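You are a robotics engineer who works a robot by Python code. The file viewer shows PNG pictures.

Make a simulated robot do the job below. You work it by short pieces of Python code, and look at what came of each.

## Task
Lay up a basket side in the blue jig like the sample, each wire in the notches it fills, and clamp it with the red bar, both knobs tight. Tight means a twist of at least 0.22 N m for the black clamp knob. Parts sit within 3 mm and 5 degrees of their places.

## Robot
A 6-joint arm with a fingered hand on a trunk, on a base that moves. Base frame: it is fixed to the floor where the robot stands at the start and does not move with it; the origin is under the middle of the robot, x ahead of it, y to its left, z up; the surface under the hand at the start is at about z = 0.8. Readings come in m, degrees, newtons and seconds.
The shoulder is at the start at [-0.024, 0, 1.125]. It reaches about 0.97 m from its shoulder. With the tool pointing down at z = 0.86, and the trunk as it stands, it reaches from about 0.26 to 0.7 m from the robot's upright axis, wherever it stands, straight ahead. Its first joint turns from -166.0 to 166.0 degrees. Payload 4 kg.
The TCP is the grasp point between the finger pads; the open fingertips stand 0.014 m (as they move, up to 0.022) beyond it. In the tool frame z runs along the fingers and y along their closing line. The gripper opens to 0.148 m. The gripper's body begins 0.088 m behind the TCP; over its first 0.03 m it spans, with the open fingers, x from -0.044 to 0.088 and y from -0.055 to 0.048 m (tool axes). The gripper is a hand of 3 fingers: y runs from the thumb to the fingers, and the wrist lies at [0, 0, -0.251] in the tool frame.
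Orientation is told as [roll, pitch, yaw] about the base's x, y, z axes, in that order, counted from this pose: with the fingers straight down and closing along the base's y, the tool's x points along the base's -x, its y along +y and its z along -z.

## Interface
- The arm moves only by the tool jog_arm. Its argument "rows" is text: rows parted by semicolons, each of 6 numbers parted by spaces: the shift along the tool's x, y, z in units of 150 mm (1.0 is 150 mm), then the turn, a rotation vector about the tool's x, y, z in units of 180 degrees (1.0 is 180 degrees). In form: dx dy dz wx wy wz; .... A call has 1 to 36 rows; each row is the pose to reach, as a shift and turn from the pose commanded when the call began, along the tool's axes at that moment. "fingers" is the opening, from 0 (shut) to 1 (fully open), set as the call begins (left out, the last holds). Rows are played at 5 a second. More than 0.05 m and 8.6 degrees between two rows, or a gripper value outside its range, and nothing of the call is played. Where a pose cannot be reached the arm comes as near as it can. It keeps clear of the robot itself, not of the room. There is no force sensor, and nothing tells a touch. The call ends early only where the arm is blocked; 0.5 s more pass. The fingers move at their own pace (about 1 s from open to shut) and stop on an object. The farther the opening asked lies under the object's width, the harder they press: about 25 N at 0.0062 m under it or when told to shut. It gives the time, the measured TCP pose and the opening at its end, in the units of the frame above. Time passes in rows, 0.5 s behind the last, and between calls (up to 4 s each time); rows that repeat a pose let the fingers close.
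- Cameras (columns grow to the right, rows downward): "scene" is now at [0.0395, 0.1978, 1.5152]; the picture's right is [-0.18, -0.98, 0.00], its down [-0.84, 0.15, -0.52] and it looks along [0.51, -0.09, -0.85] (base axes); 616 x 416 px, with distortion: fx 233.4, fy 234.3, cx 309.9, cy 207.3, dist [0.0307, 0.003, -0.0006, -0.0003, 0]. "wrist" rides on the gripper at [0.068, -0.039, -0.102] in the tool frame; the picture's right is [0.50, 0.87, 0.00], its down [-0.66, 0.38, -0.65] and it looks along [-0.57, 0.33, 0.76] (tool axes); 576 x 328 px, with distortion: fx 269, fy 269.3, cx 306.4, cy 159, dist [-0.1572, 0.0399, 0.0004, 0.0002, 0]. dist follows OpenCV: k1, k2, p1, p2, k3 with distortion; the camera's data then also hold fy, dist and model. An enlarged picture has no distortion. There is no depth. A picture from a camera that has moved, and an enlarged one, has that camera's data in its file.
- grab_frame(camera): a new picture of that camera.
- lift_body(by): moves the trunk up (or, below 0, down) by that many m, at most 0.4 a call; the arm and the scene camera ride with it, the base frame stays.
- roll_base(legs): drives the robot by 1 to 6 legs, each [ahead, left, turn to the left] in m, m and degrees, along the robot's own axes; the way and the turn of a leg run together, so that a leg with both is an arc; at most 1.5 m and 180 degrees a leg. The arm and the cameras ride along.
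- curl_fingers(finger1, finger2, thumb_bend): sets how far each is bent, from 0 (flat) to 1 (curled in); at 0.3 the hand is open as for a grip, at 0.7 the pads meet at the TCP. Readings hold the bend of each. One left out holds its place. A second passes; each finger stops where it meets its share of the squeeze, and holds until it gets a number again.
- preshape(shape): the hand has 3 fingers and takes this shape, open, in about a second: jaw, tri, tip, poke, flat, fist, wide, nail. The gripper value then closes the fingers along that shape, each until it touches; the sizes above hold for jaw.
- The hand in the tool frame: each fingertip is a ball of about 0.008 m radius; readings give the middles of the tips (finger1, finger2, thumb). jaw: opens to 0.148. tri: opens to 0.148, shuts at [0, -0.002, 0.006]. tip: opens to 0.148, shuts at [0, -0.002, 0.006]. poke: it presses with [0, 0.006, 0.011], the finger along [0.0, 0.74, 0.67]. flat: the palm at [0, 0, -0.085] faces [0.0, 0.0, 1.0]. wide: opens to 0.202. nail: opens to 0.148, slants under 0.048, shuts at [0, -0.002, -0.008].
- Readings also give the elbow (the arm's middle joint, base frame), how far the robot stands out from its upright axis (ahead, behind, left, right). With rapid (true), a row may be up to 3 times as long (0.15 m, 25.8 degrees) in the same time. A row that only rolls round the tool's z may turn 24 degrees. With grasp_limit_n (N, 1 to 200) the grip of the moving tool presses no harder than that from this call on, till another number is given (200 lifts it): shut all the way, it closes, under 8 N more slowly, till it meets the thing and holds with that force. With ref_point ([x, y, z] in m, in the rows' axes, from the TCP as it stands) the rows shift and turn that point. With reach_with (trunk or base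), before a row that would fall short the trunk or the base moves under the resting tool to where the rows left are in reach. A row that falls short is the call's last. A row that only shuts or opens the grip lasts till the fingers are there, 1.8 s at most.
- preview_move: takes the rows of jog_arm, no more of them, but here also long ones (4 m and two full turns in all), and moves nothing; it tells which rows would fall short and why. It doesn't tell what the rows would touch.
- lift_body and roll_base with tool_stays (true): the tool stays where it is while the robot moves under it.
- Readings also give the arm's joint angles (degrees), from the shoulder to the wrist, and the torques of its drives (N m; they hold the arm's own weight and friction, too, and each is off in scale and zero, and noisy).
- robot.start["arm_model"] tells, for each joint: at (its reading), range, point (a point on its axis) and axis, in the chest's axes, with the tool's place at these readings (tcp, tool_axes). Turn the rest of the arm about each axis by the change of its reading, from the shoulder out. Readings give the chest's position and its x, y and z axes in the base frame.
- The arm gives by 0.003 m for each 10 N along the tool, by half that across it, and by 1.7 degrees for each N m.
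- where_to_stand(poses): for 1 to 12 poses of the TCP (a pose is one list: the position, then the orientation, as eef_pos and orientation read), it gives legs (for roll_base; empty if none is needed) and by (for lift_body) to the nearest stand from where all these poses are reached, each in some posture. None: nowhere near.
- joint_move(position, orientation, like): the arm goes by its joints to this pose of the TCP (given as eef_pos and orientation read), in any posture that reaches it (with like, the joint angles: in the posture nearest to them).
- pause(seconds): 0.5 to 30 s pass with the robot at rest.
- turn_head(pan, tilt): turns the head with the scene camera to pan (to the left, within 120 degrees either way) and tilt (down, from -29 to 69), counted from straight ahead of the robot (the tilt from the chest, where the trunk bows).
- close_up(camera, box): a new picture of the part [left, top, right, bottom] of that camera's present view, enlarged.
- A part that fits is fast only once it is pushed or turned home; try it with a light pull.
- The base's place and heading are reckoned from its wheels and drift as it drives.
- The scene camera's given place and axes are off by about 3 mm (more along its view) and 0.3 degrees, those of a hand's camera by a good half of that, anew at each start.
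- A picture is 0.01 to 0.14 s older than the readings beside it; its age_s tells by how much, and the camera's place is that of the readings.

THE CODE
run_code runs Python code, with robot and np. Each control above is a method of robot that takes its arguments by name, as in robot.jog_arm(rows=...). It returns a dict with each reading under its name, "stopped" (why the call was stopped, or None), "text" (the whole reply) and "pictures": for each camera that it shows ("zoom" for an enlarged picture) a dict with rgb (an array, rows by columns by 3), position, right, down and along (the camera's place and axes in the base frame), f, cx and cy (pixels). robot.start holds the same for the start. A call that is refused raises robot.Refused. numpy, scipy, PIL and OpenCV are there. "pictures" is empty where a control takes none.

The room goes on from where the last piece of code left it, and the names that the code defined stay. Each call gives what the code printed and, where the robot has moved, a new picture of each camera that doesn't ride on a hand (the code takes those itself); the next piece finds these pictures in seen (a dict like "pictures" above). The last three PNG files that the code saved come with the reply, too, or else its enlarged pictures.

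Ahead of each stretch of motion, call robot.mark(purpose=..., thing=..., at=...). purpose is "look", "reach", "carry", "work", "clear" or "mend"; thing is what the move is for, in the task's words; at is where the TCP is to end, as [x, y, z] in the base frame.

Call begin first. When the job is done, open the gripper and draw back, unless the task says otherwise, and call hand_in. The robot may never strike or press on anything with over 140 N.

Request:
begin()

```text
The code runs in /workdir/runs/start0.
time: 0.0
eef_pos: [0.3351, -0.0819, 1.0888]
orientation: [0.0, 0.0, -0.1]
opening: 0.1476
shape: jaw
bend: [0.3, 0.3, 0.3]
fingertips: [[0.0712, 0.0411, 0.0056], [-0.0709, 0.0399, 0.006], [0.0002, -0.0817, 0.0061]]
joint angles: [13.9, -4.1, 0.0, 120.0, 2.2, 56.8, -105.0]
joint torques: [-0.45, -7.85, -0.24, -6.03, -0.13, -0.13, 0.14]
elbow: [0.0357, -0.0024, 1.4969]
trunk travel left (down, up): [-0.275, 0.042]
robot x, y, heading: [0.0005, -0.0006, -0.2]
stands out: [0.418, 0.278, 0.345, 0.26]
chest position: [-0.0542, -0.0001, 1.1303]
chest axes: [[0.9912, 0.0, -0.1322], [0.0, 1.0, 0.0], [0.1322, 0.0, 0.9912]]
head pan, tilt: [-10.3, 58.6]
at 0 s; pictures: scene
```

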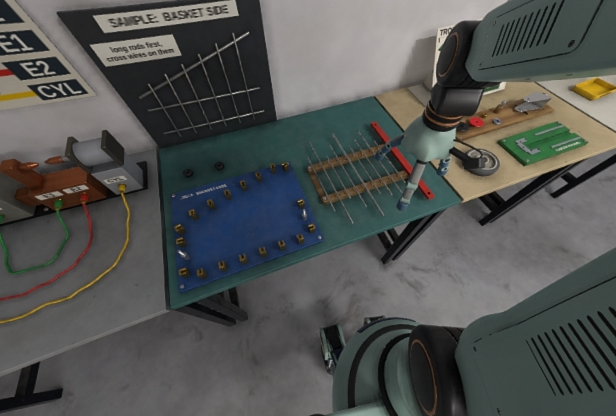

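```python
from PIL import Image
import json
print(robot.start.keys())
print(robot.start['arm_model'])
P=robot.start['pictures']['scene']
print({k:v for k,v in P.items() if k!='rgb'})
def save(p,name): Image.fromarray(np.asarray(p['rgb']).astype(np.uint8)).save(name)
Z={}
for n,b in dict(sample=[85,0,290,150],jig=[155,150,335,305],rack=[295,110,445,235]).items():
    r=robot.close_up(camera='scene',box=b)
    z=r['pictures']['zoom'];Z[n]=z
    print(n,z['rgb'].shape,{k:v for k,v in z.items() if k!='rgb'})
    save(z,n+'.png')
```

```text
dict_keys(['stopped', 'text', 'time', 'eef_pos', 'orientation', 'opening', 'shape', 'bend', 'fingertips', 'joint angles', 'joint torques', 'elbow', 'trunk travel left (down, up)', 'robot x, y, heading', 'stands out', 'chest position', 'chest axes', 'head pan, tilt', 'pictures', 'arm_model'])
{'at': [13.93, -4.1, 0.0, 119.96, 2.18, 56.79, -105.01], 'range': [[-164.0, 164.0], [-84.0, 118.0], [0.0, 0.0], [2.0, 147.0], [-164.0, 164.0], [-115.0, 115.0], [-172.0, 172.0]], 'point': [[0.03, 0.0, -0.1675], [0.03, 0.0, 0.0], [0.0222, 0.0019, 0.112], [0.0408, -0.0027, 0.3762], [0.1535, -0.0306, 0.3621], [0.3588, -0.0815, 0.2597], [0.368, -0.0815, 0.1903]], 'axis': [[0.0, 0.0, -1.0], [0.2407, 0.9706, 0.0], [0.0, 0.0, 0.0], [0.2407, 0.9706, 0.0], [0.8735, -0.2166, -0.4361], [0.2566, 0.9659, 0.0342], [0.1322, 0.0, -0.9912]], 'slides': [False, False, False, False, False, False, False], 'tcp': [0.3919, -0.0815, 0.0112], 'tool_axes': [[-0.9912, -0.0001, -0.1322], [-0.0001, 1.0, 0.0], [0.1322, 0.0, -0.9912]]}
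{'position': array([0.0395, 0.1978, 1.5152]), 'right': array([-0.1783, -0.984 ,  0.    ]), 'down': array([-0.8394,  0.1521, -0.5217]), 'along': array([ 0.5134, -0.093 , -0.8531]), 'f': 233.4, 'cx': 309.9, 'cy': 207.3, 'fy': 234.3, 'dist': array([ 0.0307,  0.003 , -0.0006, -0.0003,  0.    ]), 'model': 'radial', 'age_s': 0.028}
sample (417, 616, 3) {'position': array([0.0395, 0.1978, 1.5152]), 'right': array([-0.1783, -0.984 ,  0.    ]), 'down': array([-0.8394,  0.1521, -0.5217]), 'along': array([ 0.5134, -0.093 , -0.8531]), 'f': 666.9, 'cx': 646.8, 'cy': 574.7, 'age_s': 0.028}
jig (417, 616, 3) {'position': array([0.0395, 0.1978, 1.5152]), 'right': array([-0.1783, -0.984 ,  0.    ]), 'down': array([-0.8394,  0.1521, -0.5217]), 'along': array([ 0.5134, -0.093 , -0.8531]), 'f': 633.0, 'cx': 480.9, 'cy': 154.3, 'age_s': 0.028}
rack (417, 616, 3) {'position': array([0.0395, 0.1978, 1.5152]), 'right': array([-0.1783, -0.984 ,  0.    ]), 'down': array([-0.8394,  0.1521, -0.5217]), 'along': array([ 0.5134, -0.093 , -0.8531]), 'f': 786.0, 'cx': 107.9, 'cy': 324.2, 'age_s': 0.028}
at 0 s; pictures: sample.png, jig.png, rack.png
```

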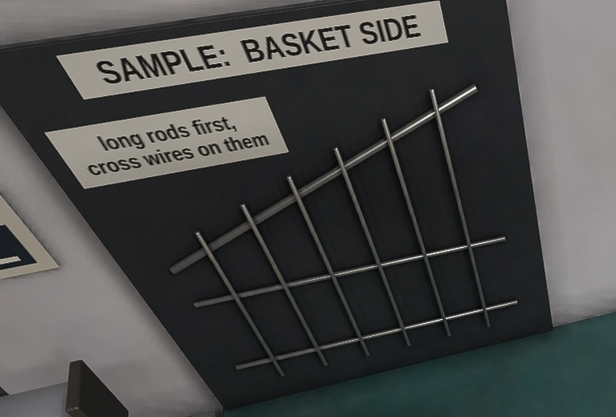

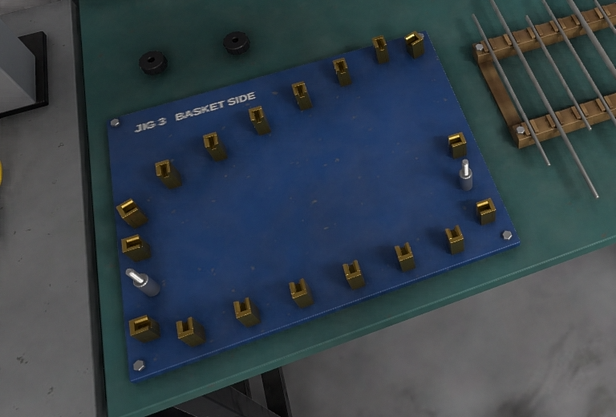

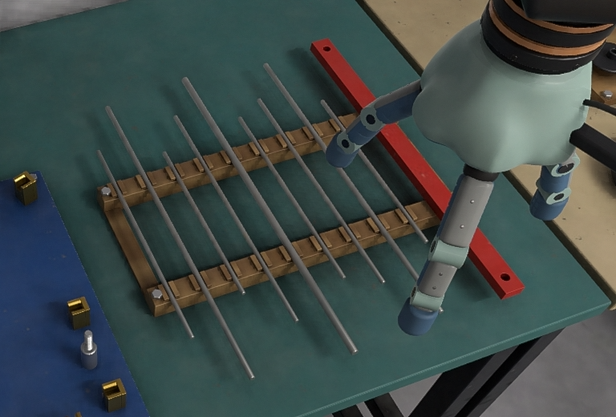

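```python
import cv2
def zoom(cam,box,name=None,up=1):
    r=robot.close_up(camera=cam,box=list(box))
    z=r['pictures']['zoom']
    if name:
        im=Image.fromarray(np.asarray(z['rgb']).astype(np.uint8))
        if up!=1: im=im.resize((int(im.width*up),int(im.height*up)),Image.LANCZOS)
        im.save(name)
    return z
def ray(p,u,v):
    fx=p['f'];fy=p.get('fy',fx)
    if 'dist' in p and p['dist'] is not None:
        K=np.array([[fx,0,p['cx']],[0,fy,p['cy']],[0,0,1.]])
        x,y=cv2.undistortPointsIter(np.array([[[u,v]]],float),K,np.array(p['dist'],float),None,None,(3,100,1e-9))[0,0]
    else: x=(u-p['cx'])/fx;y=(v-p['cy'])/fy
    d=np.array(p['along'])+x*np.array(p['right'])+y*np.array(p['down'])
    return np.array(p['position'],float),d/np.linalg.norm(d)
def unp(p,u,v,z):
    o,d=ray(p,u,v);return o+d*(z-o[2])/d[2]
def proj(p,X):
    X=np.atleast_2d(X)-np.array(p['position'])
    c=np.stack([X@np.array(p['right']),X@np.array(p['down']),X@np.array(p['along'])],1)
    x=c[:,0]/c[:,2];y=c[:,1]/c[:,2]
    if 'dist' in p and p['dist'] is not None:
        k1,k2,p1,p2,k3=p['dist'];r2=x*x+y*y;k=1+k1*r2+k2*r2*r2+k3*r2**3
        x,y=x*k+2*p1*x*y+p2*(r2+2*x*x),y*k+p1*(r2+2*y*y)+2*p2*x*y
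    return np.stack([x*p['f']+p['cx'],y*p.get('fy',p['f'])+p['cy']],1)
def tri(obs):
    A=np.zeros((3,3));b=np.zeros(3)
    for p,u,v in obs:
        o,d=ray(p,u,v);M=np.eye(3)-np.outer(d,d);A+=M;b+=M@o
    X=np.linalg.solve(A,b)
    return X,[np.round(proj(p,X)[0]-[u,v],1) for p,u,v in obs]
np.set_printoptions(precision=4,suppress=True,linewidth=160)
Z['jl']=zoom('scene',[160,205,262,295],'a.png',2)
Z['jr']=zoom('scene',[235,155,335,255],'b.png',2)
Z['rk']=zoom('scene',[300,120,440,232],'c.png',2)
for k in ['jl','jr','rk']: print(Z[k]['f'],Z[k]['cx'],Z[k]['cy'])
for n,uv in dict(tl=(108,120),tr=(428,26),br=(520,243),bl=(131,382),k1=(152,62),k2=(236,42)).items(): print(n,unp(Z['jig'],*uv,0.81))
```

```text
1091.2 764.9 10.6
978.9 411.8 217.8
876.2 84.6 324.7
tl [0.6071 0.6068 0.81  ]
tr [0.6985 0.1586 0.81  ]
br [0.3325 0.0969 0.81  ]
bl [0.2496 0.5404 0.81  ]
k1 [0.7006 0.5573 0.81  ]
k2 [0.7176 0.4395 0.81  ]
at 0 s; pictures: a.png, b.png, c.png
```

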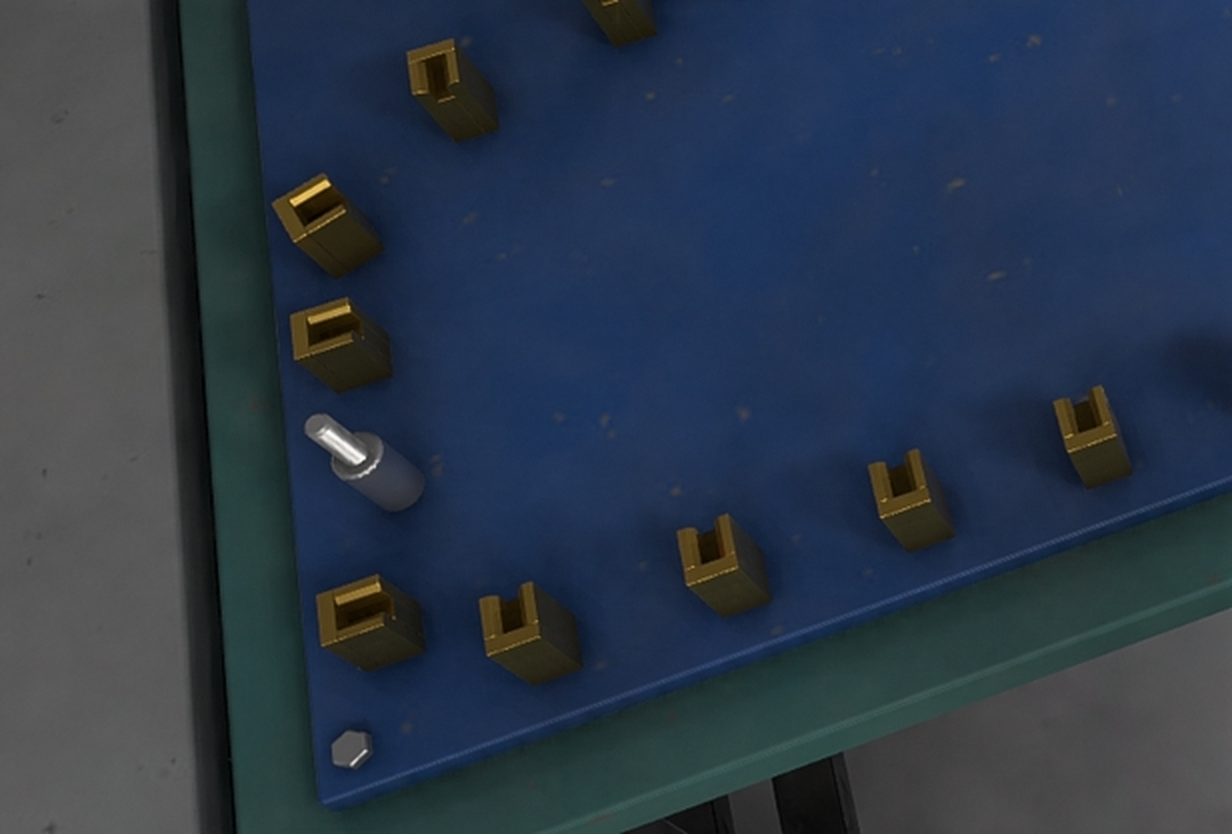

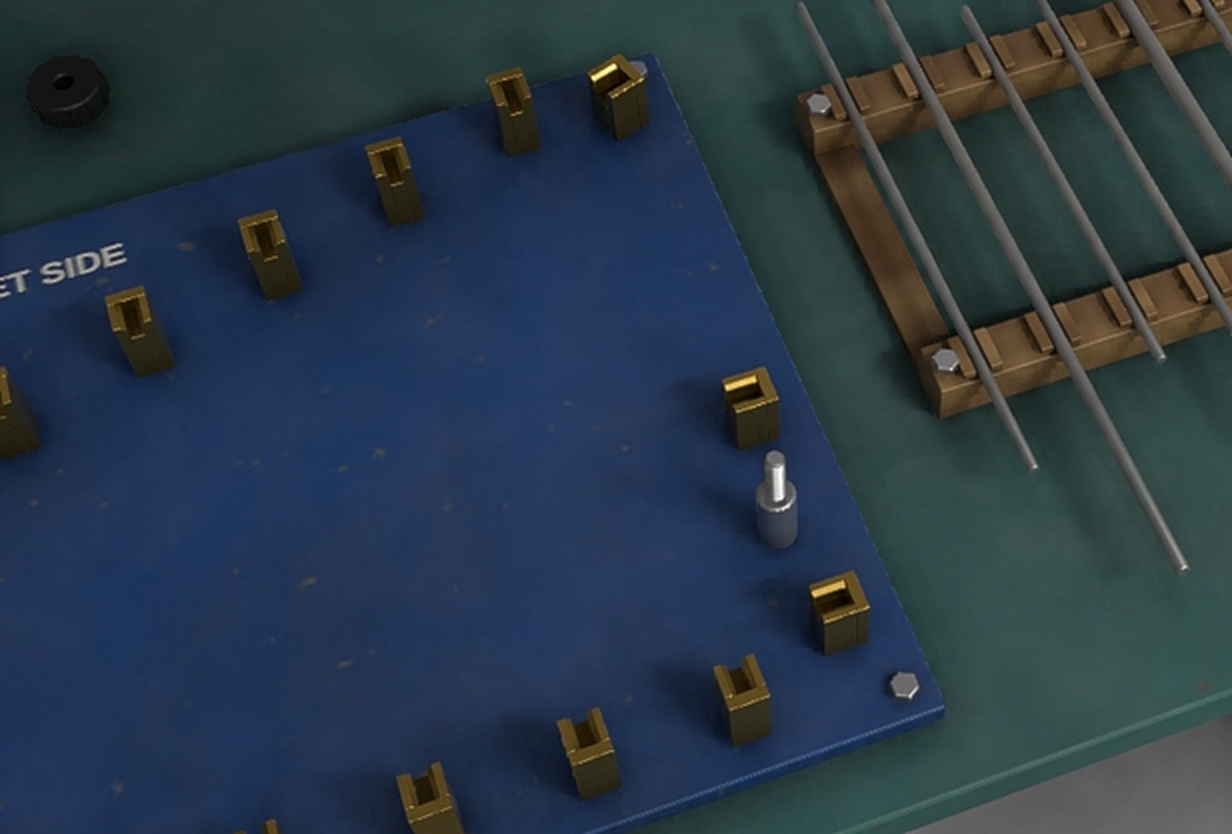

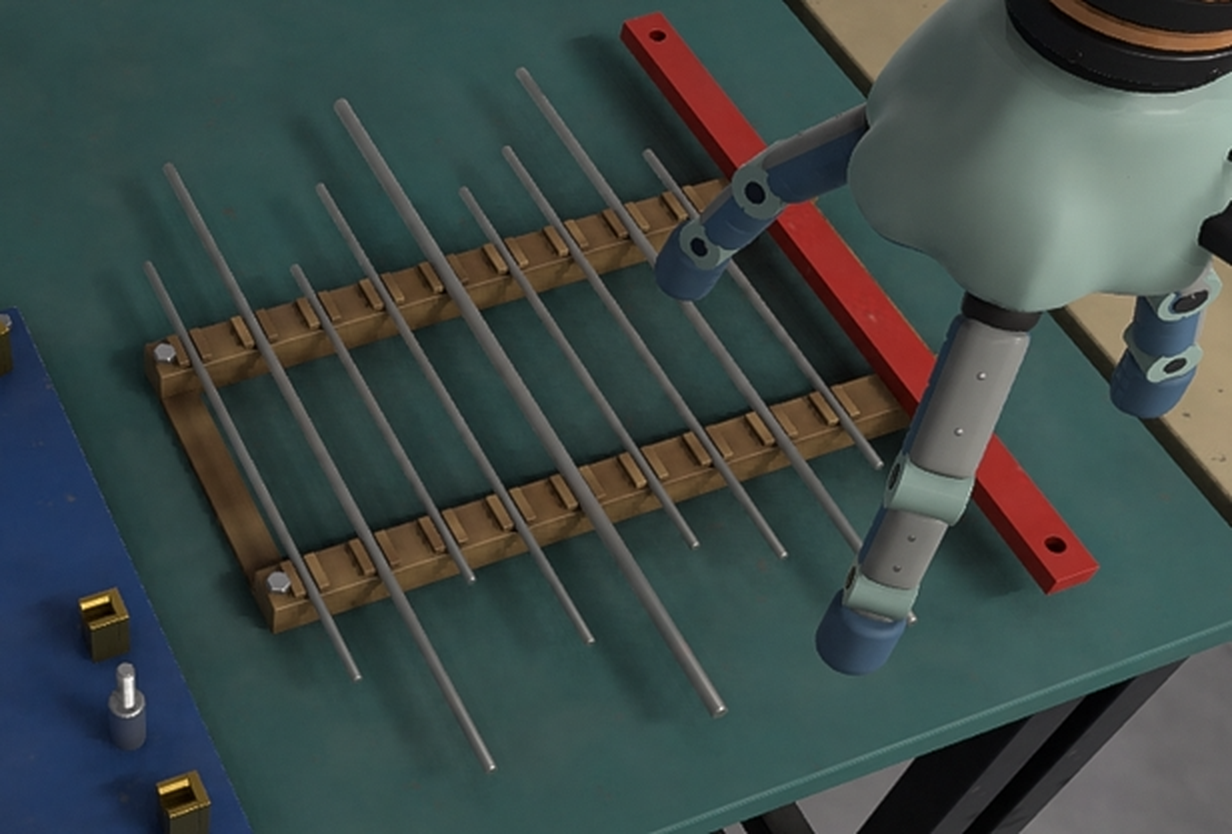

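```python
r=robot.grab_frame(camera='wrist');W0=r['pictures']['wrist']
print({k:v for k,v in W0.items() if k!='rgb'})
def saveup(p,name,up=2):
    im=Image.fromarray(np.asarray(p['rgb']).astype(np.uint8));im.resize((int(im.width*up),int(im.height*up)),Image.LANCZOS).save(name)
saveup(W0,'a.png')
Z['knobs']=zoom('scene',[175,145,235,190],'b.png',1.5)
Z['samp']=zoom('scene',[125,20,275,145],'c.png',2)
print(r['text'])
```

```text
{'position': array([ 0.2674, -0.1206,  1.191 ]), 'right': array([-0.5005,  0.8657, -0.0022]), 'down': array([0.6543, 0.3799, 0.6539]), 'along': array([ 0.567 ,  0.3258, -0.7566]), 'f': 269.0, 'cx': 306.4, 'cy': 159.0, 'fy': 269.3, 'dist': array([-0.1572,  0.0399,  0.0004,  0.0002,  0.    ]), 'model': 'radial', 'age_s': 0.013}
taken
at 0 s; pictures: a.png, b.png, c.png
```

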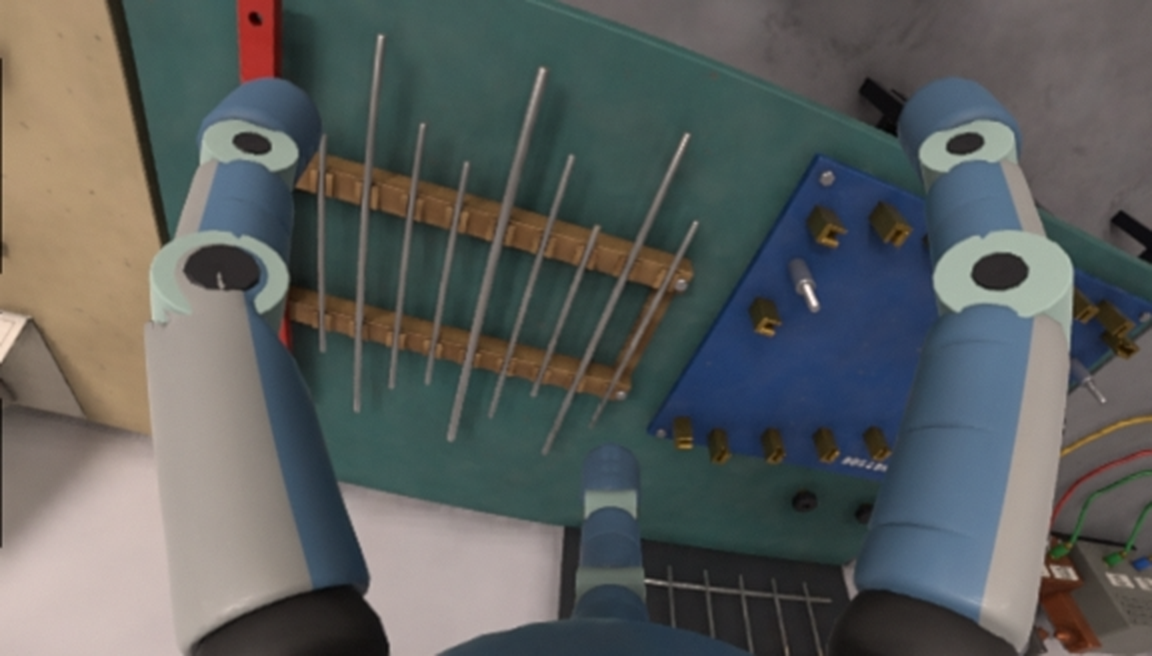

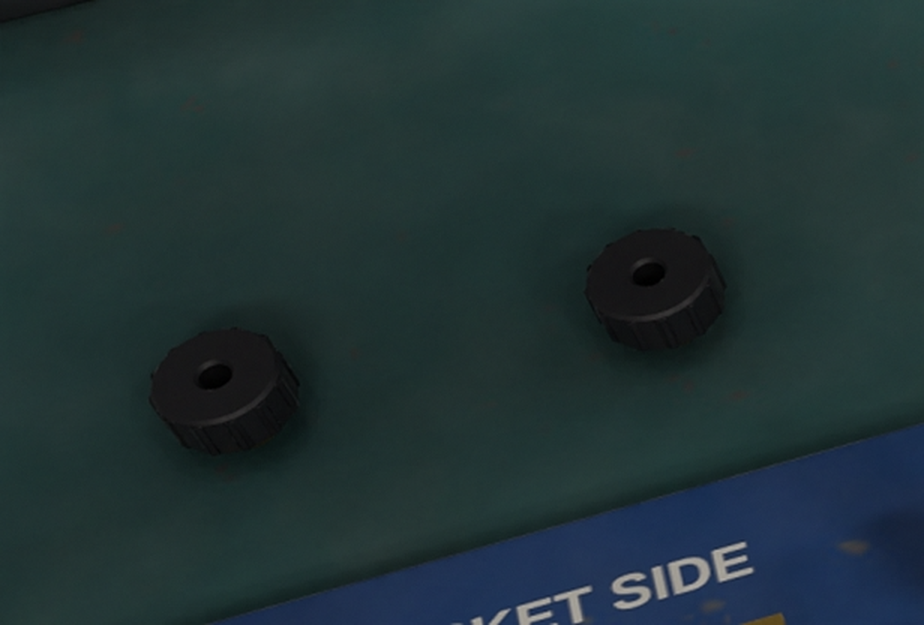

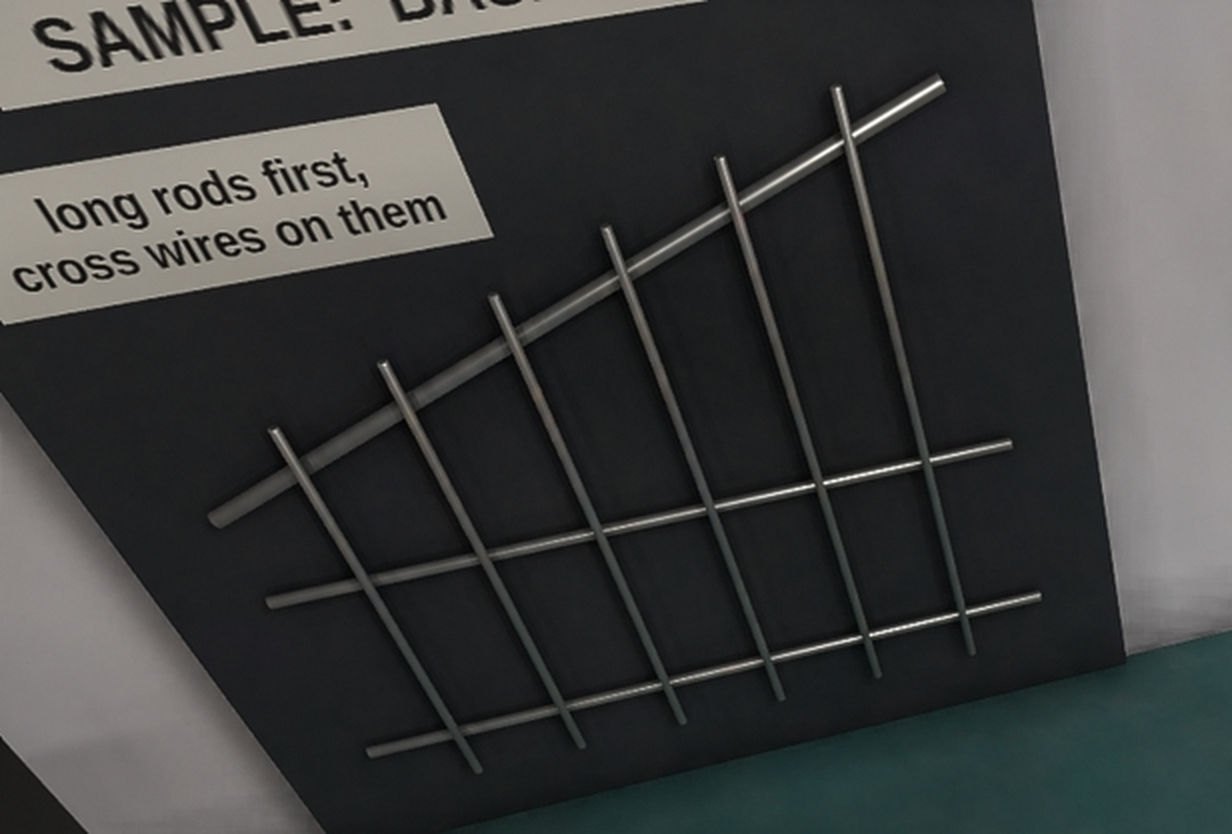

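```python
Z['w_rk']=zoom('wrist',[140,5,370,240],'a.png',2.2)
Z['w_j']=zoom('wrist',[315,70,475,160],'b.png',2)
Z['w_j2']=zoom('wrist',[315,180,475,270],'c.png',2)
for k in ['w_rk','w_j','w_j2']: print(Z[k]['rgb'].shape,Z[k]['f'],Z[k]['cx'],Z[k]['cy'])
```

```text
(326, 576, 3) 337.2 362.6 216.7
(326, 576, 3) 887.7 -28.3 320.8
(326, 576, 3) 874.4 -26.3 -68.2
at 0 s; pictures: a.png, b.png, c.png
```

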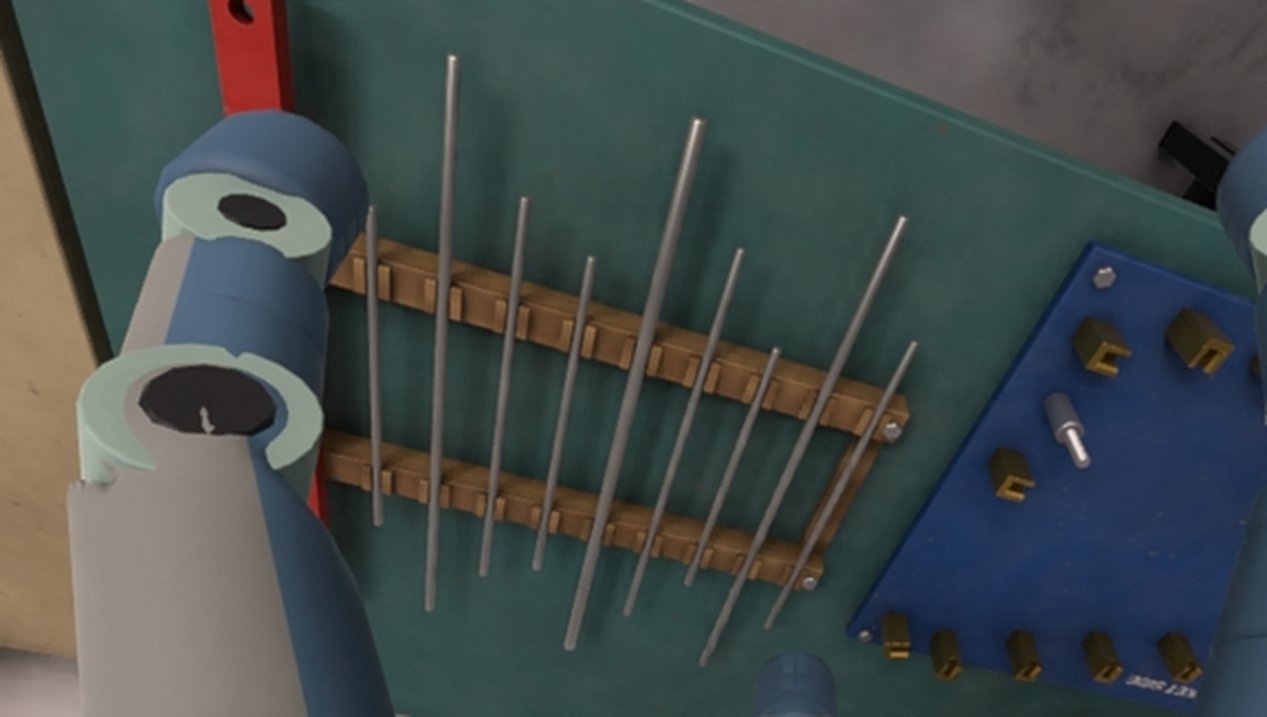

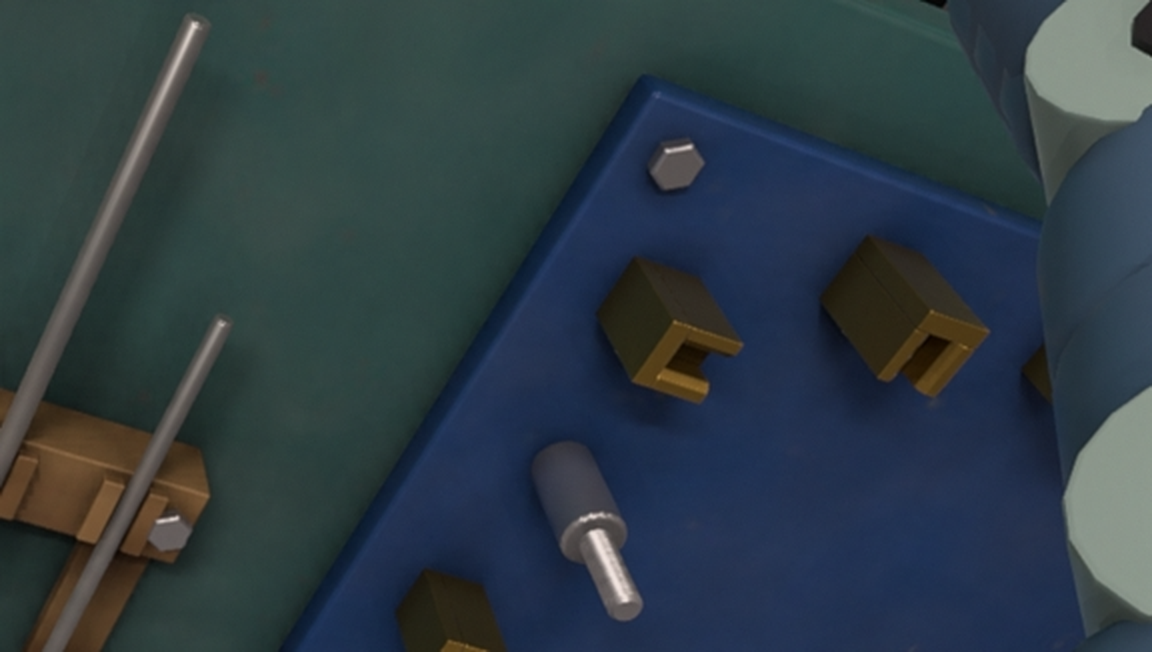

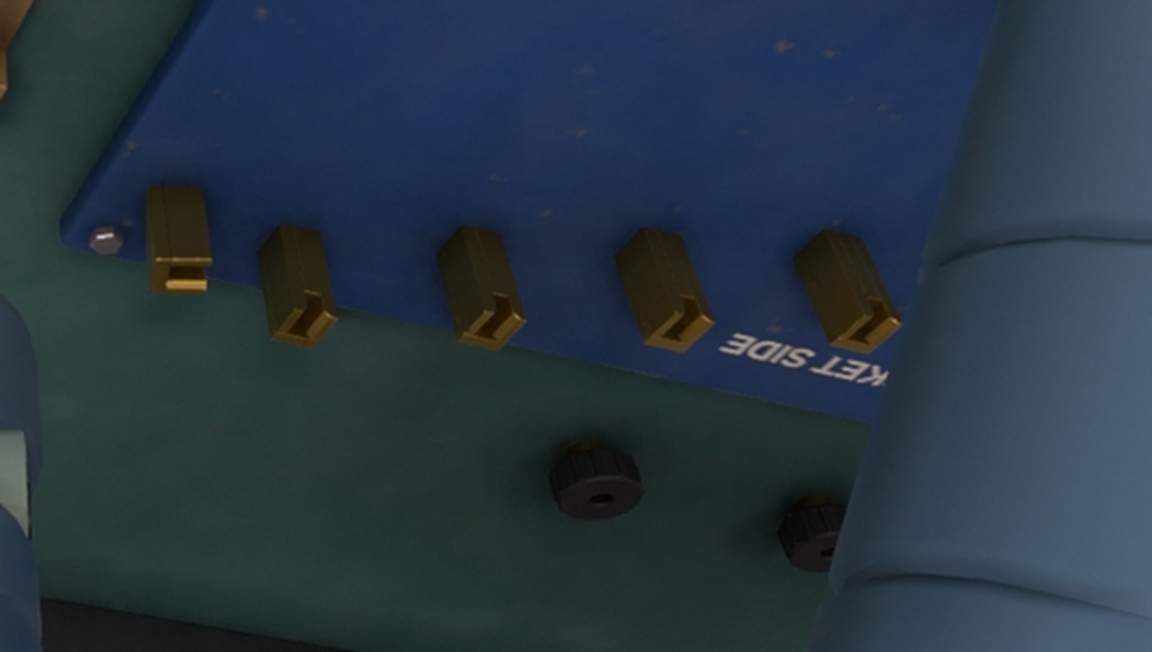

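```python
def U(k,u,v,s=2): return (Z[k],(u+.5)/s-.5,(v+.5)/s-.5)
sc_near=[(357,678),(490,766),(472,579),(591,639),(719,711),(695,544),(784,554),(912,619),(879,465)]
sc_far=[(150,264),(168,167),(296,268),(321,187),(342,104),(464,190),(507,149),(522,72),(648,152)]
w_near=[(913,344),(902,219),(777,350),(741,251),(698,121),(591,258),(525,199),(453,58),(372,208)]
w_far=[(768,626),(703,663),(688,583),(627,613),(570,647),(537,568),(484,574),(430,609),(378,524)]
wires=[]
for i in range(9):
    a,ea=tri([U('rk',*sc_near[i]),U('w_rk',*w_near[i],2.2)])
    b,eb=tri([U('rk',*sc_far[i]),U('w_rk',*w_far[i],2.2)])
    wires.append((a,b))
    print(i,a,b,'L',round(np.linalg.norm(a-b),4),'ang',round(np.degrees(np.arctan2(*(b-a)[[1,0]])),2),'mid',(a+b)/2,ea,eb)
print('bolt br',tri([U('jr',904,684),U('w_j',677,168)]))
print('bolt tr',tri([U('jr',639,68),U('w_j2',106,243)]))
print('studR top',tri([U('jr',775,458),U('w_j',625,606)]))
print('studR shoulder',tri([U('jr',776,495),U('w_j',594,538)]))
print('rack bolt',tri([U('jr',945,359),U('w_j',171,535)]))
print('knob top',tri([U('knobs',648,272,1.5),U('w_j2',601,499)]))
print('plate corner top',tri([U('jr',944,707),U('w_j',657,95)]))
print('plate corner bot',tri([U('jr',944,718),U('w_j',645,75)]))
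print('barhole',tri([U('rk',1056,545),U('w_rk',240,10,2.2)]))
print('post corner',tri([U('jr',869,607),U('w_j',678,321)]),tri([U('jr',855,572),U('w_j',632,381)]))
print('post corner',tri([U('jr',771,699),U('w_j',930,312)]),tri([U('jr',729,709),U('w_j',989,330)]))
```

```text
0 [0.4221 0.0418 0.8286] [0.6858 0.0914 0.8301] L 0.2683 ang 10.67 mid [0.554  0.0666 0.8294] [array([0.2, 0.5]), array([-0.2,  0.4])] [array([-0.2,  2.5]), array([-0.8,  1.3])]
1 [ 0.3668 -0.0051  0.8303] [0.7574 0.069  0.8285] L 0.3976 ang 10.75 mid [0.5621 0.032  0.8294] [array([0.4, 0.7]), array([-0.2,  0.7])] [array([-0.3,  2.1]), array([-0.8,  1.1])]
2 [ 0.4624 -0.0229  0.8321] [0.6697 0.0161 0.8305] L 0.211 ang 10.66 mid [ 0.5661 -0.0034  0.8313] [array([0.3, 1.1]), array([-0.3,  0.9])] [array([-0.2,  1.9]), array([-0.7,  1.1])]
3 [ 0.4197 -0.067   0.8344] [ 0.7256 -0.01    0.8302] L 0.3112 ang 10.56 mid [ 0.5727 -0.0385  0.8323] [array([0.3, 0.8]), array([-0.2,  0.7])] [array([-0.4,  2.1]), array([-0.8,  1.1])]
4 [ 0.3742 -0.1118  0.8342] [ 0.7836 -0.0348  0.834 ] L 0.4165 ang 10.66 mid [ 0.5789 -0.0733  0.8341] [array([-0., -0.]), array([-0.,  0.])] [array([-0.5,  2. ]), array([-0.9,  1. ])]
5 [ 0.4613 -0.1311  0.8346] [ 0.7079 -0.0853  0.8321] L 0.2508 ang 10.53 mid [ 0.5846 -0.1082  0.8333] [array([0.3, 1. ]), array([-0.2,  1. ])] [array([-0.4,  2. ]), array([-0.9,  1.1])]
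6 [ 0.4461 -0.1682  0.8389] [ 0.734  -0.1168  0.832 ] L 0.2925 ang 10.12 mid [ 0.5901 -0.1425  0.8354] [array([0.3, 0.7]), array([-0.1,  0.8])] [array([-0.6,  2.3]), array([-1.1,  1.2])]
7 [ 0.4009 -0.2113  0.8416] [ 0.7921 -0.142   0.8332] L 0.3973 ang 10.04 mid [ 0.5965 -0.1766  0.8374] [array([-0.1, -0.1]), array([-0. , -0.1])] [array([-0.7,  1.8]), array([-1.,  1.])]
8 [ 0.4844 -0.229   0.8435] [ 0.7172 -0.1922  0.8332] L 0.236 ang 8.98 mid [ 0.6008 -0.2106  0.8384] [array([0.2, 0.8]), array([-0.2,  0.8])] [array([-0.7,  1.9]), array([-1.1,  1. ])]
bolt br (array([0.3417, 0.1115, 0.8195]), [array([0.2, 0.4]), array([-0.4,  0.9])])
bolt tr (array([0.6684, 0.1719, 0.822 ]), [array([-0. ,  2.3]), array([-1.5,  2.7])])
studR top (array([0.4178, 0.1479, 0.8735]), [array([0.4, 1.6]), array([-1.2,  2.7])])
studR shoulder (array([0.4176, 0.1483, 0.8467]), [array([0.2, 0.9]), array([-0.7,  1.4])])
rack bolt (array([0.478 , 0.0666, 0.8313]), [array([0.3, 1.3]), array([-0.9,  2. ])])
knob top (array([0.7056, 0.4357, 0.8245]), [array([0.2, 4.7]), array([-1.2,  2.2])])
plate corner top (array([0.3319, 0.0977, 0.8148]), [array([-0., -0.]), array([-0.1,  0.1])])
plate corner bot (array([0.3313, 0.0974, 0.8054]), [array([-0. , -0.1]), array([-0.1, -0.1])])
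barhole (array([ 0.4193, -0.2826,  0.8567]), [array([-0.3, -0.4]), array([-0.1, -0.5])])
post corner (array([0.3631, 0.1216, 0.8467]), [array([0.3, 0.8]), array([-0.7,  1.5])]) (array([0.3795, 0.1241, 0.8462]), [array([0.1, 0.3]), array([-0.3,  0.6])])
post corner (array([0.3321, 0.1648, 0.8498]), [array([-0.2, -0.4]), array([ 0.1, -0.6])]) (array([0.3297, 0.1803, 0.8498]), [array([0.4, 1. ]), array([-0.9,  1.9])])
at 0 s; pictures: none, as the robot has not moved
```

```python
from scipy.spatial.transform import Rotation as Rot
R0=np.diag([-1.,1,-1])
def Rtool(rpy): return Rot.from_euler('xyz',rpy,degrees=True).as_matrix()@R0
TH=np.radians(10.6);EA=np.array([np.cos(TH),np.sin(TH),0]);EB=np.array([-np.sin(TH),np.cos(TH),0]);EZ=np.array([0,0,1.])
def T(a,b,z): return a*EA+b*EB+z*EZ
def AB(p): p=np.array(p);return np.array([p@EA,p@EB,p[2]])
def pose(a,b,z,yaw): return [*map(float,T(a,b,z)),0,0,float(yaw)]
tests=dict(w0=pose(.557,-.037,.83,10.6),w8=pose(.557,-.318,.83,10.6),bar=pose(.557,-.36,.84,10.6),barup=pose(.557,-.36,.93,10.6),
 thick=pose(.62,.26,.84,-60),thickup=pose(.62,.26,.93,-60),near=pose(.39,.26,.84,-79.4),cl=pose(.44,.41,.845,10.6),cr=pose(.55,.11,.845,10.6),
 sl=pose(.438,.455,.88,0),sr=pose(.438,.068,.88,0),k1=pose(.774,.298,.82,0),k2=pose(.774,.417,.82,0))
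for k,v in tests.items():
    r=robot.where_to_stand(poses=[v]);print(k,r['text'][:200])
print(robot.where_to_stand(poses=[tests[k] for k in ['w0','bar','barup','thick','thickup','near','cl','sl','sr','k1','k2']])['text'])
print(robot.where_to_stand(poses=[tests[k] for k in ['sl','sr','k1','k2']])['text'])
```

```text
w0 legs: []
by: 0.0
w8 legs: [[0.075, -0.075, 0.0]]
by: 0.0
bar legs: [[0.15, 0.0, 0.0]]
by: 0.0
barup legs: [[0.15, 0.0, 0.0]]
by: 0.0
thick legs: [[0.15, 0.0, 0.0]]
by: 0.0
thickup legs: [[0.15, 0.0, 0.0]]
by: 0.0
near legs: []
by: 0.0
cl legs: [[0.0, 0.075, 0.0]]
by: 0.0
cr legs: []
by: 0.0
sl legs: [[0.075, 0.075, 0.0]]
by: 0.0
sr legs: []
by: 0.0
k1 legs: [[0.225, 0.225, 0.0]]
by: -0.2
k2 legs: [[0.3, 0.15, 0.0]]
by: -0.2
legs: [[0.225, 0.15, 0.0], [0.0, 0.0, 15.0]]
by: -0.2
legs: [[0.225, 0.225, 0.0]]
by: -0.2
at 0 s; pictures: scene
```

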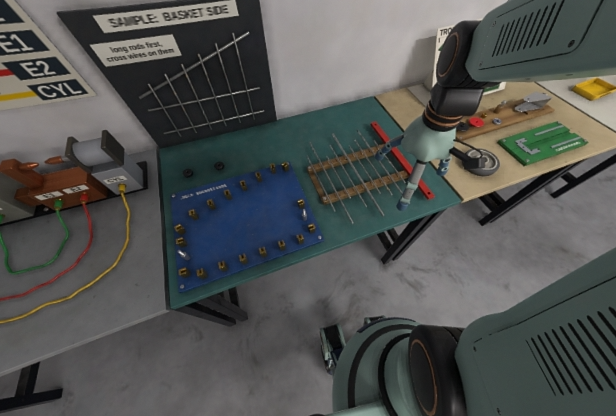

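```python
S=robot.start
cur=dict(p=np.array(S['eef_pos']),R=Rtool(S['orientation']))
def row(p0,R0_,p,R):
    d=R0_.T@(np.array(p)-p0)/0.15; w=Rot.from_matrix(R0_.T@R).as_rotvec()/np.pi
    return ' '.join('%.5f'%x for x in [*d,*w])
for k,v in tests.items():
    r=robot.preview_move(rows=row(cur['p'],cur['R'],v[:3],Rtool(v[3:])))
    print(k,r['text'][:400].replace('\n',' | '))
```

```text
w0 every row is in reach | fingertips at the last pose, as now bent (base frame): [[0.477, 0.094, 0.824], [0.617, 0.12, 0.824], [0.57, -0.014, 0.824]]
w8 every row is in reach | fingertips at the last pose, as now bent (base frame): [[0.53, -0.182, 0.824], [0.669, -0.156, 0.824], [0.622, -0.29, 0.824]]
bar every row is in reach | fingertips at the last pose, as now bent (base frame): [[0.537, -0.223, 0.834], [0.677, -0.197, 0.834], [0.63, -0.331, 0.834]]
barup every row is in reach | fingertips at the last pose, as now bent (base frame): [[0.537, -0.223, 0.924], [0.677, -0.197, 0.924], [0.63, -0.331, 0.924]]
thick every row is in reach | fingertips at the last pose, as now bent (base frame): [[0.561, 0.452, 0.834], [0.633, 0.33, 0.834], [0.491, 0.329, 0.834]]
thickup every row is in reach | fingertips at the last pose, as now bent (base frame): [[0.561, 0.452, 0.924], [0.633, 0.33, 0.924], [0.491, 0.329, 0.924]]
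near every row is in reach | fingertips at the last pose, as now bent (base frame): [[0.363, 0.405, 0.834], [0.389, 0.265, 0.834], [0.255, 0.312, 0.834]]
cl every row is in reach | fingertips at the last pose, as now bent (base frame): [[0.279, 0.511, 0.839], [0.419, 0.538, 0.839], [0.372, 0.404, 0.839]]
cr every row is in reach | fingertips at the last pose, as now bent (base frame): [[0.443, 0.237, 0.839], [0.583, 0.263, 0.839], [0.536, 0.129, 0.839]]
sl every row is in reach | fingertips at the last pose, as now bent (base frame): [[0.275, 0.569, 0.874], [0.417, 0.569, 0.874], [0.347, 0.446, 0.874]]
sr every row is in reach | fingertips at the last pose, as now bent (base frame): [[0.347, 0.189, 0.874], [0.489, 0.189, 0.874], [0.418, 0.066, 0.874]]
k1 would fall short: row 1 (row 1: the arm is stretched; short by 0.153 m and 0.0 degrees; no clear posture reaches the last pose from here; it does with the base 0.141 m ahead and 0.141 to the left; with reach_with the robot looks for a place from which the rows are in reach) | fingertips at the last pose, as now bent (base frame): [[0.635, 0.477, 0.814], [0.777, 0.477, 0.814], [0.706, 0.354, 0.814]]
k2 would fall short: row 1 (row 1: the arm is stretched; short by 0.207 m and 0.0 degrees; no clear posture reaches the last pose from here; it does with the base 0.212 m ahead and 0.212 to the left; with reach_with the robot looks for a place from which the rows are in reach) | fingertips at the last pose, as now bent (base frame): [[0.613, 0.594, 0.814], [0.755, 0.594, 0.814], [0.684, 0.471, 0.814]]
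at 0 s; pictures: scene
```

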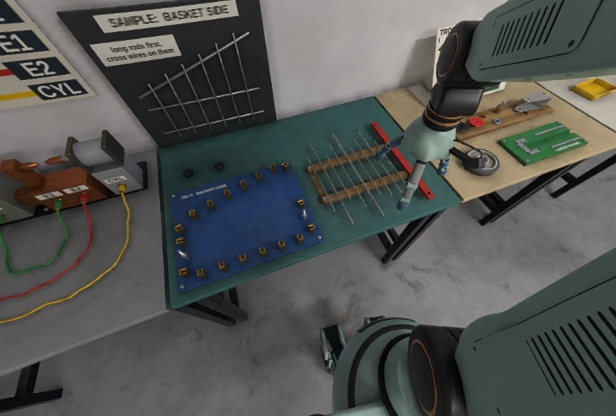

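```python
from scipy.spatial.transform import Slerp
LOG=[]
def rpy(R): return Rot.from_matrix(R@R0.T).as_euler('xyz',degrees=True)
def Ry(y): return Rtool([0,0,y])
def plan(wps,vmax=0.04,wmax=7.5,ease=True,rnd=0.03,vend=None):
    """wps: list of (p,R); smooth path from the commanded pose, rounded corners"""
    ps=[cur['p']]+[np.array(w[0],float) for w in wps];Rs=[cur['R']]+[w[1] for w in wps]
    P=[ps[0]];Q=[Rot.from_matrix(Rs[0])];
    for i in range(len(wps)):
        sl=Slerp([0,1],Rot.from_matrix([Rs[i],Rs[i+1]]))
        ang=np.degrees(Rot.from_matrix(Rs[i].T@Rs[i+1]).magnitude())
        n=max(2,int(np.ceil(max(np.linalg.norm(ps[i+1]-ps[i])/vmax,ang/wmax)*40)))
        for t in np.linspace(0,1,n+1)[1:]:
            P.append(ps[i]*(1-t)+ps[i+1]*t);Q.append(sl(t))
    P=np.array(P);N=len(P)
    k=int(rnd/vmax*40/2)
    if k>0 and len(wps)>1:
        P2=P.copy()
        for i in range(N):
            h=min(k,i,N-1-i);P2[i]=P[i-h:i+h+1].mean(0)
        P=P2
    L=(N-1)/40.
    if ease:
        n=int(np.ceil(L))+2
        v=np.ones(n);v[0]=.45;v[-1]=.3
        if n>3: v[-2]=.7;v[1]=.85
        while v.sum()<L: v=np.insert(v,len(v)//2,1.)
        s=np.cumsum(v)/v.sum()
    else:
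        n=max(1,int(np.ceil(L)));s=np.arange(1,n+1)/n
    return [(P[int(round(x*(N-1)))],Q[int(round(x*(N-1)))].as_matrix()) for x in s]
def play(poses,fingers=None,quiet=False,**kw):
    global last
    assert len(poses)<=36,len(poses)
    rows='; '.join(row(cur['p'],cur['R'],p,R) for p,R in poses)
    if fingers is not None: kw['fingers']=float(fingers)
    r=robot.jog_arm(rows=rows,**kw);last=r
    cur['p']=np.array(poses[-1][0],float);cur['R']=poses[-1][1]
    e=np.array(r['eef_pos'])-cur['p'];er=np.degrees(Rot.from_matrix(Rtool(r['orientation'])@cur['R'].T).as_rotvec())
    LOG.append(dict(cmd=(cur['p'].copy(),cur['R'].copy()),r={k:v for k,v in r.items() if k!='pictures'}))
    if not quiet or r['stopped']: print('t',r['time'],'n',len(poses),'stop',r['stopped'],'abz',AB(r['eef_pos']),'ori',r['orientation'],'err mm',np.round(AB(e)*1e3,1),'deg',np.round(er,2),'open',r['opening'],'tq',r['joint torques'])
    return r
def go(wps,fingers=None,vmax=0.04,wmax=7.5,ease=True,rnd=0.03,**kw): return play(plan(wps,vmax,wmax,ease,rnd),fingers,**kw)
def mark(purpose,thing,at): robot.mark(purpose=purpose,thing=thing,at=[round(float(x),4) for x in at])
def wrist(name=None,up=2):
    p=robot.grab_frame(camera='wrist')['pictures']['wrist']
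    if name: saveup(p,name,up)
    return p
mark('reach','long rod',T(.558,-.072,.83))
r=go([(T(.545,-.068,.97),Ry(10.6))],fingers=0.7)
print(r['text'])
W1=wrist('a.png')
```

```text
t 2.4 n 9 stop None abz [ 0.5447 -0.0689  0.9695] ori [-0.1, 0.0, 10.8] err mm [-0.3 -0.9 -0.5] deg [-0.1  -0.02  0.2 ] open 0.1004 tq [-0.36, -17.0, 0.07, -5.99, 0.04, -0.16, 0.04]
time: 2.4
eef_pos: [0.5481, 0.0325, 0.9695]
orientation: [-0.1, 0.0, 10.8]
opening: 0.1004
shape: jaw
bend: [0.42, 0.42, 0.44]
fingertips: [[0.0511, 0.0299, 0.0063], [-0.0505, 0.0301, 0.0067], [-0.0004, -0.059, 0.0061]]
joint angles: [-3.5, 32.3, 0.0, 85.3, -0.7, 54.7, -96.8]
joint torques: [-0.36, -17.0, 0.07, -5.99, 0.04, -0.16, 0.04]
elbow: [0.2466, 0.0171, 1.3872]
joints allow a turn about the tool's z of: [270.0, -70.0]
trunk travel left (down, up): [-0.275, 0.042]
robot x, y, heading: [0.0005, -0.0006, -0.2]
stands out: [0.616, 0.278, 0.345, 0.26]
chest position: [-0.0543, -0.0001, 1.1303]
chest axes: [[0.9912, 0.0, -0.1321], [0.0, 1.0, 0.0], [0.1321, 0.0, 0.9912]]
head pan, tilt: [-10.3, 58.6]
at 2 s; pictures: scene, a.png
```

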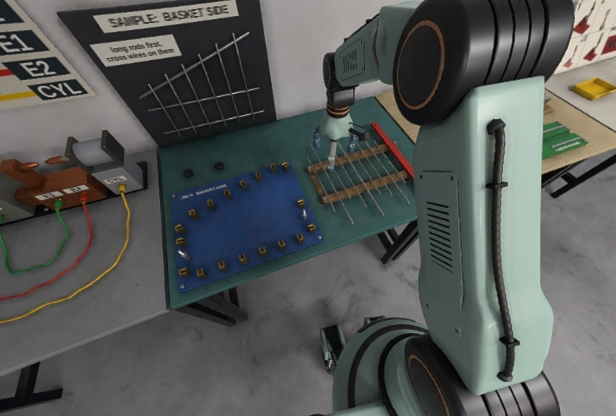

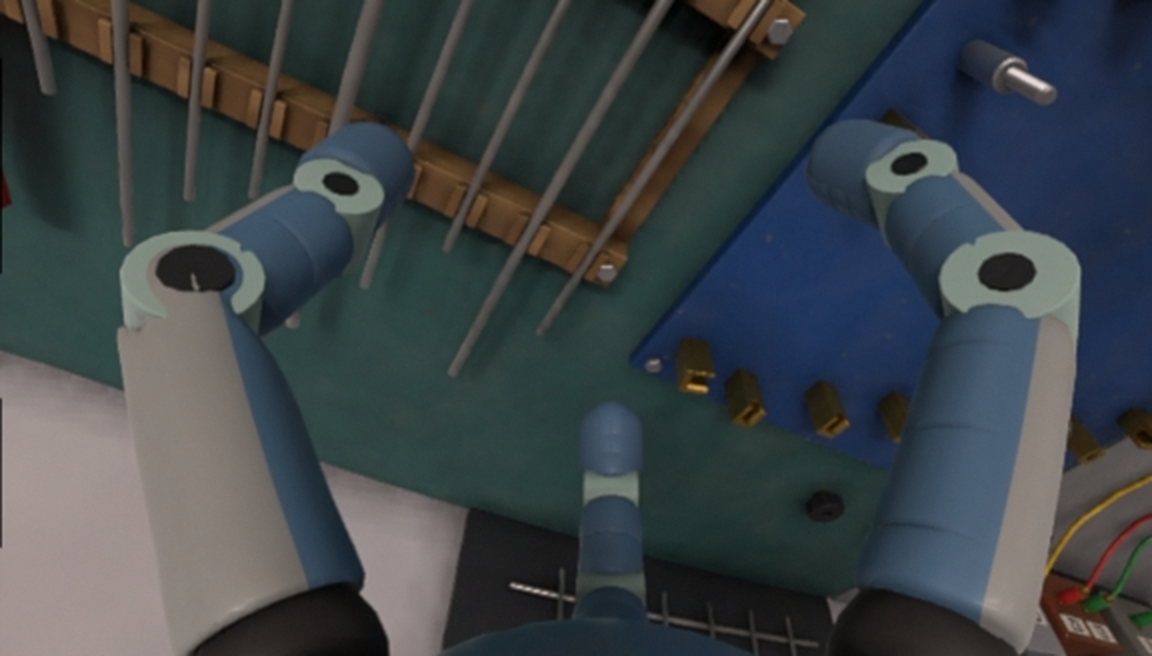

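```python
import time
def mosaic(cam,box,mag=5):
    Wd,Hd=(616,416) if cam=='scene' else (576,328)
    tw,th=Wd/mag*0.92,Hd/mag*0.92
    nx=max(1,int(np.ceil((box[2]-box[0])/tw/0.9)));ny=max(1,int(np.ceil((box[3]-box[1])/th/0.9)))
    xs=np.linspace(box[0],max(box[0],box[2]-tw),nx);ys=np.linspace(box[1],max(box[1],box[3]-th),ny)
    tiles=[zoom(cam,[int(x),int(y),int(min(Wd,x+tw)),int(min(Hd,y+th))]) for y in ys for x in xs]
    F=(233.4 if cam=='scene' else 269.)*mag
    ext=np.array([[(-t['cx'])/t['f'],(-t['cy'])/t['f'],(t['rgb'].shape[1]-1-t['cx'])/t['f'],(t['rgb'].shape[0]-1-t['cy'])/t['f']] for t in tiles])
    x0,y0=ext[:,:2].min(0);x1,y1=ext[:,2:].max(0)
    cx,cy=-x0*F,-y0*F;w,h=int((x1-x0)*F),int((y1-y0)*F)
    acc=np.zeros((h,w,3),np.float32);ws=np.zeros((h,w),np.float32)
    for t in tiles:
        s=F/t['f'];M=np.array([[s,0,cx-s*t['cx']],[0,s,cy-s*t['cy']]])
        hh,ww=t['rgb'].shape[:2]
        wt=np.outer(np.minimum(np.arange(hh),np.arange(hh)[::-1]).clip(0,30),np.minimum(np.arange(ww),np.arange(ww)[::-1]).clip(0,30)).astype(np.float32)
        wi=cv2.warpAffine(wt,M,(w,h));acc+=cv2.warpAffine(np.asarray(t['rgb'],np.float32),M,(w,h),flags=cv2.INTER_CUBIC)*wi[...,None];ws+=wi
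    out={k:tiles[0][k] for k in ['position','right','down','along']}
    out.update(rgb=(acc/np.maximum(ws,1e-6)[...,None]).clip(0,255).astype(np.uint8),f=F,cx=cx,cy=cy,cam=cam)
    return out
t0=time.time()
M={}
M['s1']=mosaic('scene',[160,115,420,300],6);print(M['s1']['rgb'].shape,time.time()-t0)
M['w1']=mosaic('wrist',[0,0,576,290],4);print(M['w1']['rgb'].shape,time.time()-t0)
save(M['s1'],'a.png');saveup(M['w1'],'b.png',0.55)
```

```text
(1104, 1547, 3) 13.218493700027466
(1376, 2726, 3) 32.68282985687256
at 2 s; pictures: a.png, b.png
```

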